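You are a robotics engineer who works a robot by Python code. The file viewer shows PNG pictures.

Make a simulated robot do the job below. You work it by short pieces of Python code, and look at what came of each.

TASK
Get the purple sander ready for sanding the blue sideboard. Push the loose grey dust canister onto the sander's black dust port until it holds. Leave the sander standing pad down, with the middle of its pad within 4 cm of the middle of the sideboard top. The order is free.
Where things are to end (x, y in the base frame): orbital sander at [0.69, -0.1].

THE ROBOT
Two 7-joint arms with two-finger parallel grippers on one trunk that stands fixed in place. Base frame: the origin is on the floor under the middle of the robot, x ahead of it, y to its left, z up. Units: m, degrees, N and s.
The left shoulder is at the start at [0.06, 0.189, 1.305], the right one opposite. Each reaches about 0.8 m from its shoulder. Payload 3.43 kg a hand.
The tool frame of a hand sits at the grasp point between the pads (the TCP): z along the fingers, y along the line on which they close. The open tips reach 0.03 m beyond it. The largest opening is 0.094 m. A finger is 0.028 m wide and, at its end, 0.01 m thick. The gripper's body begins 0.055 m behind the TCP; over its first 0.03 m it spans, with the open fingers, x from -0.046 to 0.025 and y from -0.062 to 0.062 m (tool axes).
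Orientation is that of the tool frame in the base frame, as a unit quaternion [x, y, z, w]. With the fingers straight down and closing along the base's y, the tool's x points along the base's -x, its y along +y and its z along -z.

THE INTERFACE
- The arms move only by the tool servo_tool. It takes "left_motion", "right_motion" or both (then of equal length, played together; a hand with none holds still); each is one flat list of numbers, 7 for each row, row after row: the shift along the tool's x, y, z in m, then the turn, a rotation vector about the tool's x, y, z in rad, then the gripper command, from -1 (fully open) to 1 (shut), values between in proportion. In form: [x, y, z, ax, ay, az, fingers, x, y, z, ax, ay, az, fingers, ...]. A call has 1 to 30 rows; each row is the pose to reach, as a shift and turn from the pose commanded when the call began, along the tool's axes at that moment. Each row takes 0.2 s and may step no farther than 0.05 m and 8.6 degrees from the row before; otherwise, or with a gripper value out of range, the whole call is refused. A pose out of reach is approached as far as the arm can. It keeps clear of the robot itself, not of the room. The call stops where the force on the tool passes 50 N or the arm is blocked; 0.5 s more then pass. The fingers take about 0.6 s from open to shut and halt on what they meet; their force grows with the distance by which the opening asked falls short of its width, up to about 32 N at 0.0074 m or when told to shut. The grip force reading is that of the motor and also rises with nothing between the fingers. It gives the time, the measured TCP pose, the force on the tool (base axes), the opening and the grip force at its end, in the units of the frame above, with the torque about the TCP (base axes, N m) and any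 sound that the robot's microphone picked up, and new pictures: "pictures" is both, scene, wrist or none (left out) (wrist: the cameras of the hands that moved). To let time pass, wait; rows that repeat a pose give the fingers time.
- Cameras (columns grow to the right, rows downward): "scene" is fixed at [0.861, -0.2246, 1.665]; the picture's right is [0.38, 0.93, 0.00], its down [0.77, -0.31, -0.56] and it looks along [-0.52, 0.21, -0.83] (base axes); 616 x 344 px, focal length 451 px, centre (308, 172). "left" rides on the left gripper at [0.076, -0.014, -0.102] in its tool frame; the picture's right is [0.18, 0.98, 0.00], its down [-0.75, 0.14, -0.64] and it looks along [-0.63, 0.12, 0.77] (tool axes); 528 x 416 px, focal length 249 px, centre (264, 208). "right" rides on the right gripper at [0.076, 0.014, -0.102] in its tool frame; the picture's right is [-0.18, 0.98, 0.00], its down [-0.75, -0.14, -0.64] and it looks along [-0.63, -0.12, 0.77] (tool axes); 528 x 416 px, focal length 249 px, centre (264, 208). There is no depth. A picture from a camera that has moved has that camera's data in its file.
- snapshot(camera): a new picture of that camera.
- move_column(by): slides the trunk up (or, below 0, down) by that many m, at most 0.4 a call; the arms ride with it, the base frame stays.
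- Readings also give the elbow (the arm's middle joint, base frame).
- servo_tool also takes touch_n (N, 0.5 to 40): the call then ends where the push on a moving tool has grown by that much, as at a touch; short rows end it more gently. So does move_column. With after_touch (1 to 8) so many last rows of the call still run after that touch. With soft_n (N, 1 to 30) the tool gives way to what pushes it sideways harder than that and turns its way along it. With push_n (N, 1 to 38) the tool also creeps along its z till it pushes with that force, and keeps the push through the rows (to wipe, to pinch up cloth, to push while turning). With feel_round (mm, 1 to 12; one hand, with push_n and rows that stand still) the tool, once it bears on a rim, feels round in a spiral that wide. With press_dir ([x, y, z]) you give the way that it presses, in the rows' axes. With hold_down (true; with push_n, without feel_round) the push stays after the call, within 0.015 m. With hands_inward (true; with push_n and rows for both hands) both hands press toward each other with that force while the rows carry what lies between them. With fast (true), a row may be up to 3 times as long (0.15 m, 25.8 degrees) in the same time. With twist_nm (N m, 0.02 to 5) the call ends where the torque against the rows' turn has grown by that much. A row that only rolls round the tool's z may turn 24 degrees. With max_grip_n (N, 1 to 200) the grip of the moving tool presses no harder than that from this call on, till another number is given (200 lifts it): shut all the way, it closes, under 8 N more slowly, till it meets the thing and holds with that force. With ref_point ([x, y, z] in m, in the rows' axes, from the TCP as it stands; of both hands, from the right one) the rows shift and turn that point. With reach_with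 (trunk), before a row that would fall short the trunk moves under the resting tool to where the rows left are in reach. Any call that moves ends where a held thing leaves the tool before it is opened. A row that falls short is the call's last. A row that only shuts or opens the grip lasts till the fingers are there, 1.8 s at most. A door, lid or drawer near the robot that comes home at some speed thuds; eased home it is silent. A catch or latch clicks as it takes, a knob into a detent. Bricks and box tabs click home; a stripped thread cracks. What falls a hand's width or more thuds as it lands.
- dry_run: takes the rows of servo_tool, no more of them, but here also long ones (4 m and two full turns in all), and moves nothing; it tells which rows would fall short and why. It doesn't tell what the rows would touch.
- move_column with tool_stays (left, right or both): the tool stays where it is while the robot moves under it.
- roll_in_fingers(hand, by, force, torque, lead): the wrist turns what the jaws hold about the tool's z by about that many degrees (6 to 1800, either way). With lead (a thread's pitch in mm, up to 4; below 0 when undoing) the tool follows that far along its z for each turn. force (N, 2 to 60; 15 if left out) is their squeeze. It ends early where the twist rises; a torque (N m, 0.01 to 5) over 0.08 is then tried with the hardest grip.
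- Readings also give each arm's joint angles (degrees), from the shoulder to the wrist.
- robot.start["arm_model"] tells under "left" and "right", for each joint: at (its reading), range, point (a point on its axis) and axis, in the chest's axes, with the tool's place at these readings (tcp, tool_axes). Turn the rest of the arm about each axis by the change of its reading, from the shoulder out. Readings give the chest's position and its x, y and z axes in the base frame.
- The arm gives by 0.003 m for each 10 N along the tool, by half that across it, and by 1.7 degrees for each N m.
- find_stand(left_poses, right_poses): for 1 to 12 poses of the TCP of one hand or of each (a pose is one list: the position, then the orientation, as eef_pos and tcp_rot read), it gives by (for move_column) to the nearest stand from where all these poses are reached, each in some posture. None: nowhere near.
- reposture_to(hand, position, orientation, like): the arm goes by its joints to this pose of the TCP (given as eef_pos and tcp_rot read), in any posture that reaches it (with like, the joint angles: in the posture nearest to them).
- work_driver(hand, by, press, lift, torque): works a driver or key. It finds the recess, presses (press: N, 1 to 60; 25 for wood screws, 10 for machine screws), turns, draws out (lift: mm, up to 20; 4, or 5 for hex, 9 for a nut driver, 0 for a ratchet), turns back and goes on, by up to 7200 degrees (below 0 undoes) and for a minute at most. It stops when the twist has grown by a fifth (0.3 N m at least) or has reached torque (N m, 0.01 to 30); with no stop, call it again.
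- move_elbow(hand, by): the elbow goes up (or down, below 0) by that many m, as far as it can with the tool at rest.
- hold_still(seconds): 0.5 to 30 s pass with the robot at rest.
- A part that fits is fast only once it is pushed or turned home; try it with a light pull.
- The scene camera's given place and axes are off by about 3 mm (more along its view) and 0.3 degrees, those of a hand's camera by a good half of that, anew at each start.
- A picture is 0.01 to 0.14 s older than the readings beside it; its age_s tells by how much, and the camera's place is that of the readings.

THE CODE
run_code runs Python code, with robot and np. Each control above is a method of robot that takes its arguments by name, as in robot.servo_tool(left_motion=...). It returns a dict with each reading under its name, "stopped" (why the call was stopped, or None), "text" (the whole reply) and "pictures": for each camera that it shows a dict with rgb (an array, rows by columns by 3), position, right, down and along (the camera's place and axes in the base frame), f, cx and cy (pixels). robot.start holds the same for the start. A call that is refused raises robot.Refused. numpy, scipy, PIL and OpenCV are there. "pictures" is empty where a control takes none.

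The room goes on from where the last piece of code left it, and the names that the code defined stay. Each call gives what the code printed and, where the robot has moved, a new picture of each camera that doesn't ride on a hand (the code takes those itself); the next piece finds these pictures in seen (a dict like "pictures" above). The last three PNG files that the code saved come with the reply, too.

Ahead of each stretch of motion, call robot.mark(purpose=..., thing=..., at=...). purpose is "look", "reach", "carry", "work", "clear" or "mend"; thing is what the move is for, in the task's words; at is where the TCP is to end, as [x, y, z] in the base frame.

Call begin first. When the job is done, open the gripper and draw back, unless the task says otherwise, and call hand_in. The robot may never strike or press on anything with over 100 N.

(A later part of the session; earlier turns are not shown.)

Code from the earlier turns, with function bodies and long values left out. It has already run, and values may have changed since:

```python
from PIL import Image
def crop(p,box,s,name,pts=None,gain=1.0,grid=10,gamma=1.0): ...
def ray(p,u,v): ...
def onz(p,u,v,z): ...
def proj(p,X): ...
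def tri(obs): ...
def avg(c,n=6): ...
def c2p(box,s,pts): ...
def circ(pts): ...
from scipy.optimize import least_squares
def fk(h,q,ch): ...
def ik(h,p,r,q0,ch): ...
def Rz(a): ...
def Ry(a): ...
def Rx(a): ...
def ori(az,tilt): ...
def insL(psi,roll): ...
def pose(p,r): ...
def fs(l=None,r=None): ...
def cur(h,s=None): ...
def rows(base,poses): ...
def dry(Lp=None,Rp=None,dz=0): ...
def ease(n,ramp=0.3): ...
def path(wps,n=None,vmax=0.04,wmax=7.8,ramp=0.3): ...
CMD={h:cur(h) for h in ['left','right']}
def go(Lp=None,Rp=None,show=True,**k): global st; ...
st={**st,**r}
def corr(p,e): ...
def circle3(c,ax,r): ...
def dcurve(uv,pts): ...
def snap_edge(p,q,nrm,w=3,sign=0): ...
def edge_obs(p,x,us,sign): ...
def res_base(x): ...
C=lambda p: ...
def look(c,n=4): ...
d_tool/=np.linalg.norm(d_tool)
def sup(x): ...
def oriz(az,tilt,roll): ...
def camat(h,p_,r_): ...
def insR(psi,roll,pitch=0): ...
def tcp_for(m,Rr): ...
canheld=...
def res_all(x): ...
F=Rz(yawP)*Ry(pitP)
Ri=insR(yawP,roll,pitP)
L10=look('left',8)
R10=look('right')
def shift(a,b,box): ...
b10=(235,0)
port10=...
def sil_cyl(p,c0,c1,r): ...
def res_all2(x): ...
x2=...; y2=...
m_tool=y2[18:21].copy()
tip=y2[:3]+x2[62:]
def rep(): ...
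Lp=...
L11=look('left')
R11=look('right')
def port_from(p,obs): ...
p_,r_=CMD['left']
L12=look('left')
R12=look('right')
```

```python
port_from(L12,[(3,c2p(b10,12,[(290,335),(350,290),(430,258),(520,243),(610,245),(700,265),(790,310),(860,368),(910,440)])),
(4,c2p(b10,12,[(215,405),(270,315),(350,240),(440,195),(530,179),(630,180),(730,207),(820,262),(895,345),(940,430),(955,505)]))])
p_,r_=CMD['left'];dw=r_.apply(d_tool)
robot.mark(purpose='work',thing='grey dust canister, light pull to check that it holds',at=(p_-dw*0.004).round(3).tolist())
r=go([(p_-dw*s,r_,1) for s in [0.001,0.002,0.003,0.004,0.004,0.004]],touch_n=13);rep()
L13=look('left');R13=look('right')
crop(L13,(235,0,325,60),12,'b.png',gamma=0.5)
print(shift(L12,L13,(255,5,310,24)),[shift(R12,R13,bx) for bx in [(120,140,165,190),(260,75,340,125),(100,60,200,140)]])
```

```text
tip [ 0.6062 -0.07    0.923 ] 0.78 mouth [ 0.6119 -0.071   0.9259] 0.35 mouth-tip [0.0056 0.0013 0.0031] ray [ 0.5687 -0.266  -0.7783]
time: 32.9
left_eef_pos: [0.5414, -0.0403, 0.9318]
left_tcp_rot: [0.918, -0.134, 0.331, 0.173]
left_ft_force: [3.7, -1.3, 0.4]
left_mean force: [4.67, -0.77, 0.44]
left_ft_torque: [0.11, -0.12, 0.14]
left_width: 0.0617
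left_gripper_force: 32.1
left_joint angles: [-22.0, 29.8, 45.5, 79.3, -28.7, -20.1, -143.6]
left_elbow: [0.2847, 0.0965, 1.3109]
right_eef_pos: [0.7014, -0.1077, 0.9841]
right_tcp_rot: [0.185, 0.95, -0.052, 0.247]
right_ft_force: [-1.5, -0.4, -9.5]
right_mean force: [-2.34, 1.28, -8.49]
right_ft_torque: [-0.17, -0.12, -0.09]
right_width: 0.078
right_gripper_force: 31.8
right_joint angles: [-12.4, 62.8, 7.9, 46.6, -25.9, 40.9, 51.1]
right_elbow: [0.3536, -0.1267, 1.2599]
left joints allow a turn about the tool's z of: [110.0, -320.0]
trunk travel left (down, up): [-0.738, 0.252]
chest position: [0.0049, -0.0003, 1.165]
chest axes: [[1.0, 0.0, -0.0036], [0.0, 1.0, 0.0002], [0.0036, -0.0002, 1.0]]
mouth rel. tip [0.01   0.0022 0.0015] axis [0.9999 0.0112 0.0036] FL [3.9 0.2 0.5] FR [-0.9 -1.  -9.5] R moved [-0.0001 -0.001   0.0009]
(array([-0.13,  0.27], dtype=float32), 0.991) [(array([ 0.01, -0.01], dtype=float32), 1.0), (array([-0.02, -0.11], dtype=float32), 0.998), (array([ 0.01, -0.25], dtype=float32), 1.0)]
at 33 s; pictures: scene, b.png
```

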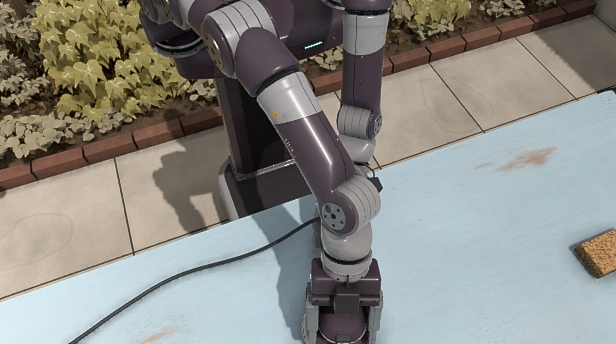

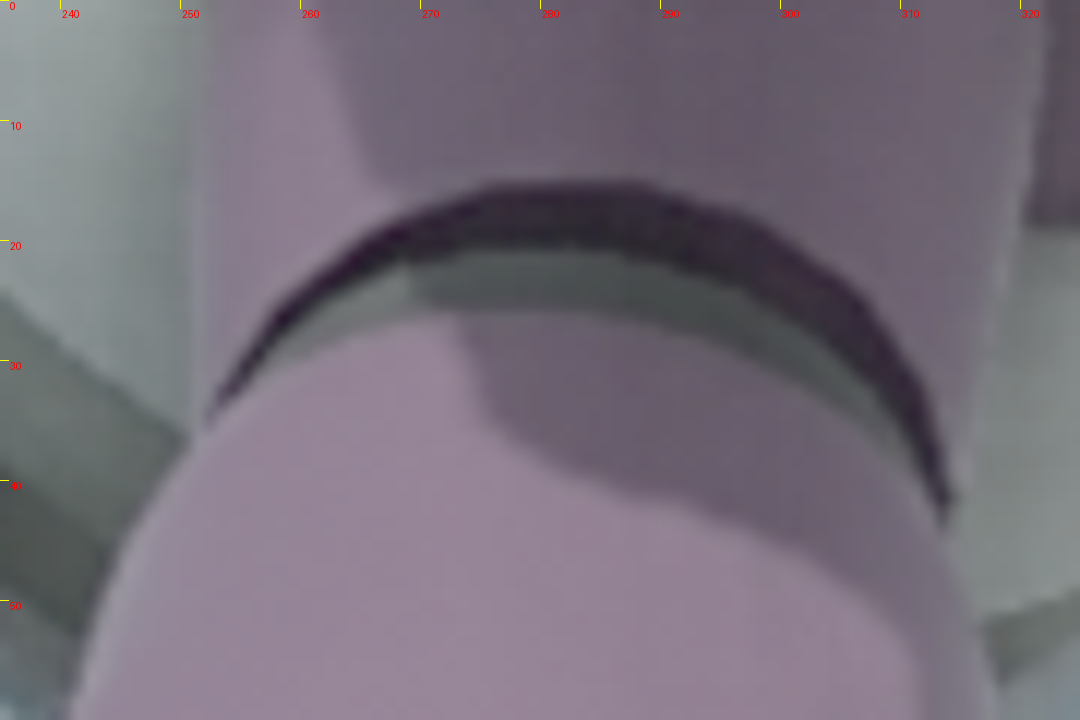

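```python
pL,rL=cur('left');print('tip z',[round((pL+rL.apply([-0.014,s*0.051,0.03]))[2]-0.88,4) for s in(1,-1)])
p_,r_=CMD['left'];dw=r_.apply(d_tool);q_,s_r=CMD['right']
endL=p_-r_.apply([0,0,0.11])-dw*0.03+[0,0.02,0.02];endR=q_-s_r.apply([0.006,0,0.11])
robot.mark(purpose='clear',thing='purple sander with grey dust canister',at=endL.round(3).tolist())
Lp=[(p_+dw*0.002,r_,1),(p_+dw*0.002,r_,-0.72),(p_+dw*0.002,r_,-0.72)]
Rp=[(q_-[0,0,0.002],s_r,1),(q_-[0,0,0.002],s_r,1),(q_-[0,0,0.002],s_r,-1)]
r=go(Lp,Rp)
L14=look('left');R14=look('right')
Image.fromarray(L14['rgb']).resize((1056,832),Image.LANCZOS).save('a.png');crop(R14,(100,0,440,270),3,'b.png',gamma=0.7)
```

```text
tip z [np.float64(0.0327), np.float64(0.0093)]
time: 34.1
left_eef_pos: [0.5378, -0.0402, 0.9304]
left_tcp_rot: [0.918, -0.135, 0.331, 0.172]
left_ft_force: [-2.7, -0.2, -0.4]
left_mean force: [-0.84, 0.79, -0.8]
left_ft_torque: [0.02, -0.09, -0.05]
left_width: 0.0806
left_gripper_force: 0.1
left_joint angles: [-22.0, 30.0, 45.6, 79.1, -28.6, -20.2, -143.9]
left_elbow: [0.2849, 0.0987, 1.3108]
right_eef_pos: [0.7037, -0.1089, 0.9823]
right_tcp_rot: [0.186, 0.948, -0.053, 0.251]
right_ft_force: [0.0, -0.2, -0.9]
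right_mean force: [-0.78, -0.18, -1.28]
right_ft_torque: [-0.01, -0.01, 0.0]
right_width: 0.094
right_gripper_force: 0.1
right_joint angles: [-12.4, 63.3, 8.0, 46.2, -26.3, 40.5, 51.4]
right_elbow: [0.3573, -0.1257, 1.2551]
left joints allow a turn about the tool's z of: [110.0, -320.0]
right joints allow a turn about the tool's z of: [120.0, -220.0]
trunk travel left (down, up): [-0.738, 0.252]
chest position: [0.0023, -0.0001, 1.1649]
chest axes: [[1.0, 0.0, -0.0024], [0.0, 1.0, 0.0001], [0.0024, -0.0001, 1.0]]
at 35 s; pictures: scene, a.png, b.png
```

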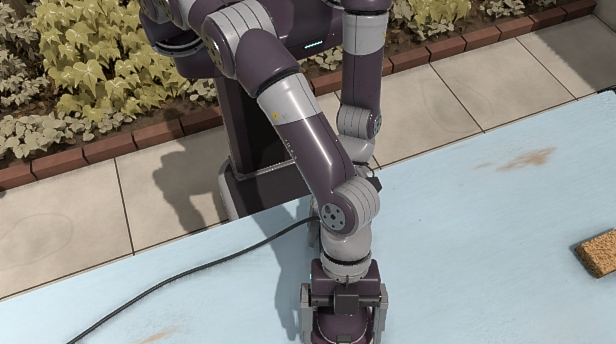

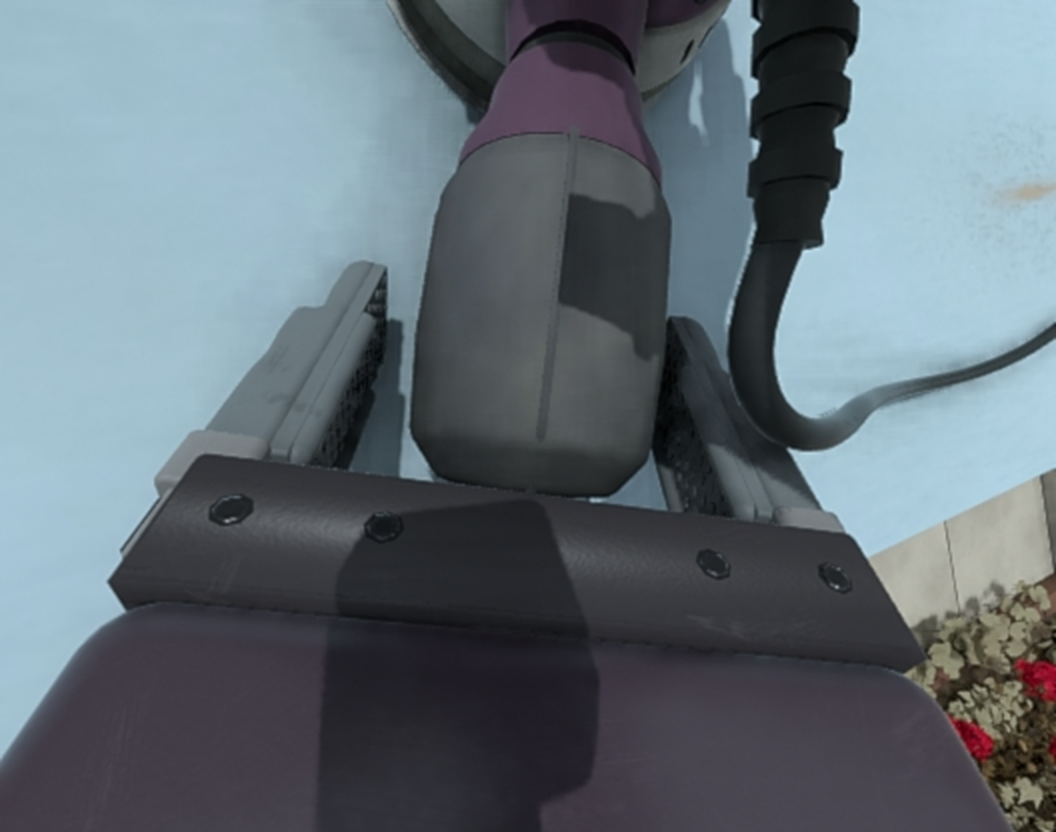

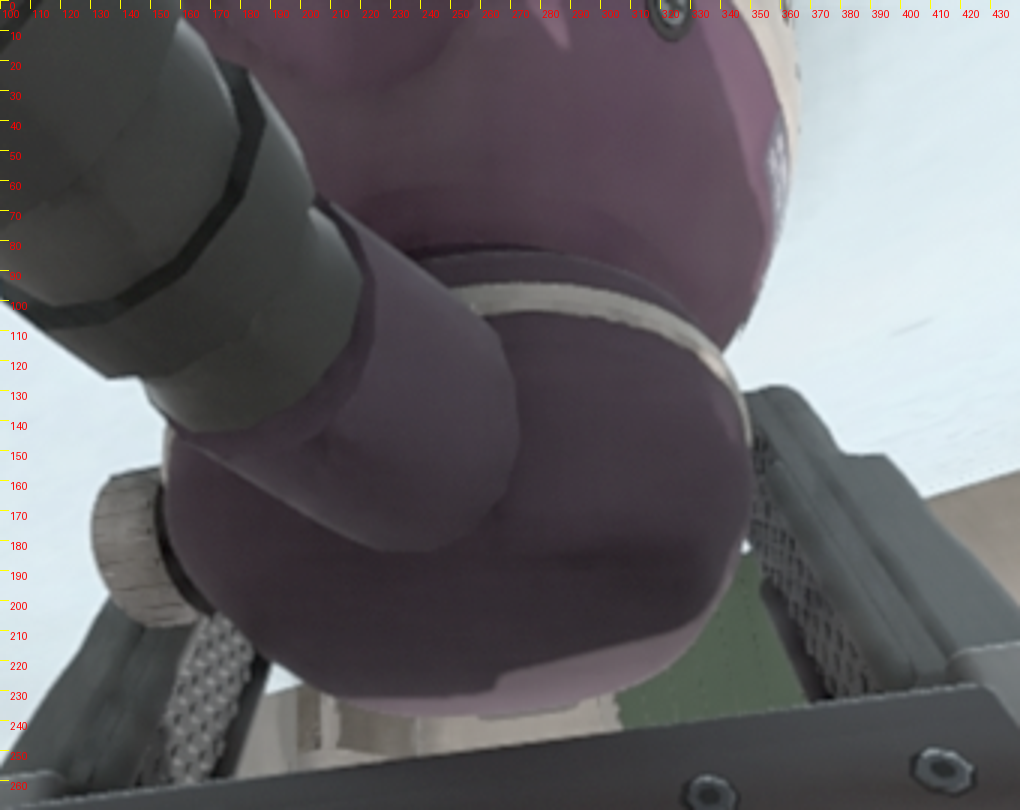

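```python
p_,r_=CMD['left'];q_,s_r=CMD['right']
Lp=path([(p_,r_,-0.72),(p_-r_.apply([0,0,0.05])-dw*0.016,r_,-0.72),(endL,r_,-1)],vmax=0.024)
Rp=path([(q_,s_r,-1),(endR+[0,0,0.015],s_r,-1)],n=len(Lp))
t=dry(Lp,Rp);print(len(Lp),t)
if 'every row' in t:
    r=go(Lp,Rp)
    L15=look('left');R15=look('right');S15=look('scene')
    Image.fromarray(L15['rgb']).resize((1056,832),Image.LANCZOS).save('a.png');crop(R15,(110,0,420,240),4,'b.png',gamma=0.7)
    crop(S15,(260,200,420,344),6,'c.png',gamma=0.7,pts=proj(C(S15),circle3([0.69,-0.1,0.882],[0,0,1],0.0625)[::6]))
```

```text
8 every row is in reach
time: 36.9
left_eef_pos: [0.447, 0.0387, 1.0323]
left_tcp_rot: [0.918, -0.134, 0.329, 0.173]
left_ft_force: [-0.1, 1.1, -0.4]
left_ft_torque: [0.0, 0.01, -0.04]
left_width: 0.0929
left_gripper_force: 0.1
left_joint angles: [-14.1, 0.0, 44.5, 111.1, -42.0, -22.7, -137.1]
left_elbow: [0.1954, 0.1582, 1.4144]
right_eef_pos: [0.6583, -0.0901, 1.097]
right_tcp_rot: [0.186, 0.948, -0.054, 0.251]
right_ft_force: [-0.2, -0.5, -0.4]
right_ft_torque: [0.01, 0.01, -0.04]
right_width: 0.094
right_gripper_force: 0.0
right_joint angles: [-15.5, 43.4, 9.8, 59.5, -25.5, 46.1, 52.1]
right_elbow: [0.3062, -0.1217, 1.3496]
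left joints allow a turn about the tool's z of: [60.0, -320.0]
right joints allow a turn about the tool's z of: [120.0, -220.0]
trunk travel left (down, up): [-0.738, 0.252]
chest position: [0.0019, 0.0001, 1.1648]
chest axes: [[1.0, 0.0, -0.002], [0.0, 1.0, -0.0001], [0.002, 0.0001, 1.0]]
at 37 s; pictures: scene, a.png, b.png, c.png
```

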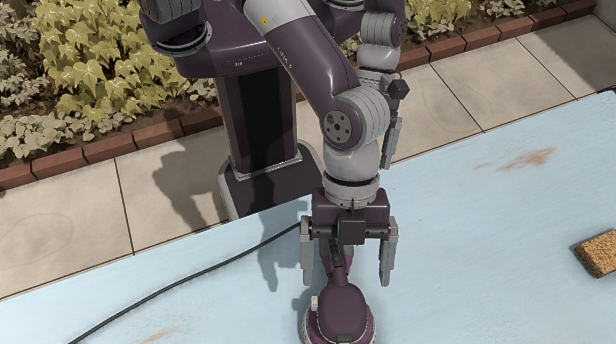

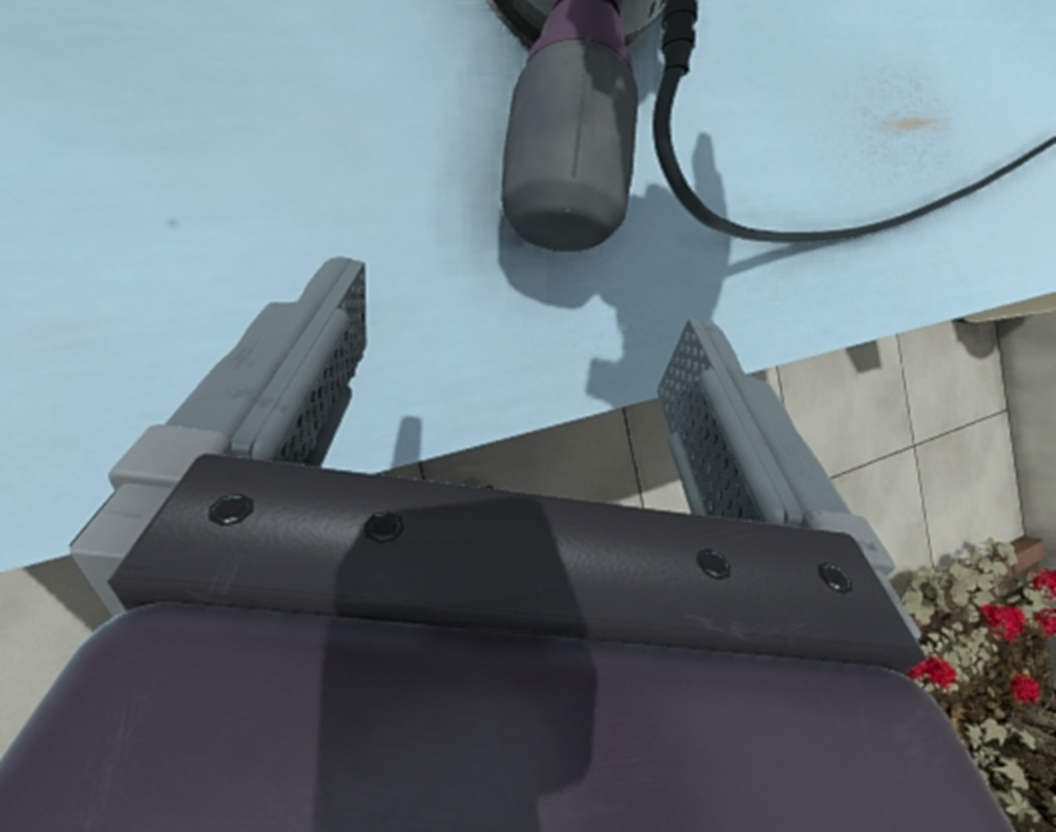

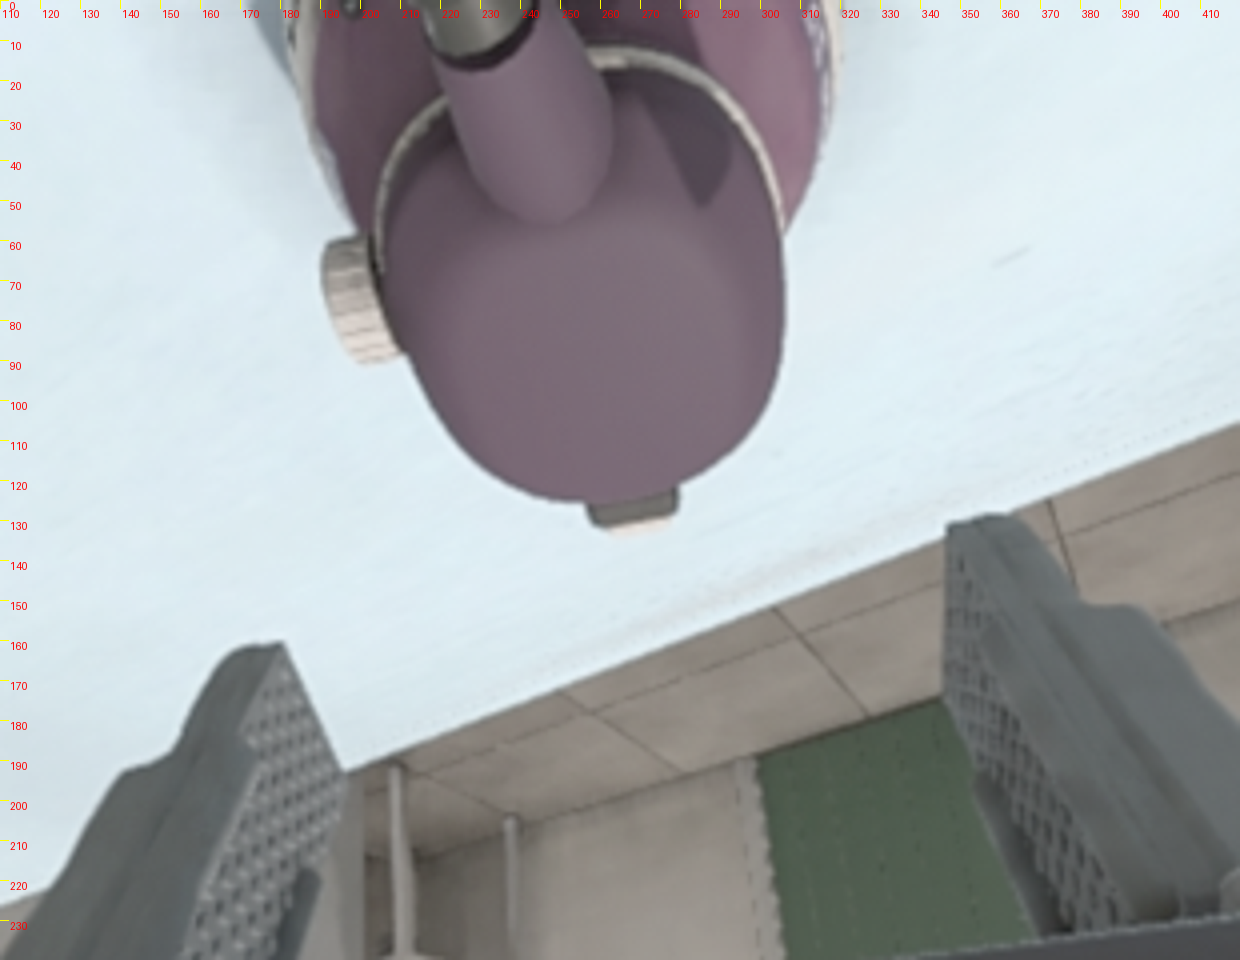

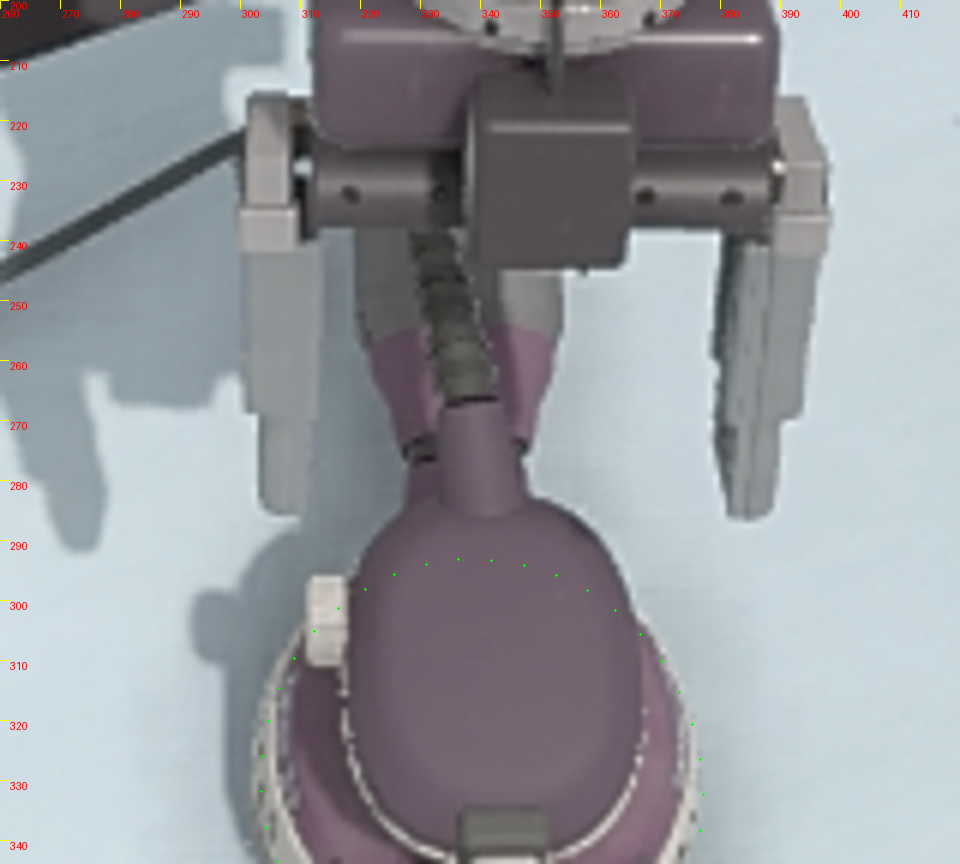

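Request:
hand_in()

```text
Handed in.
```

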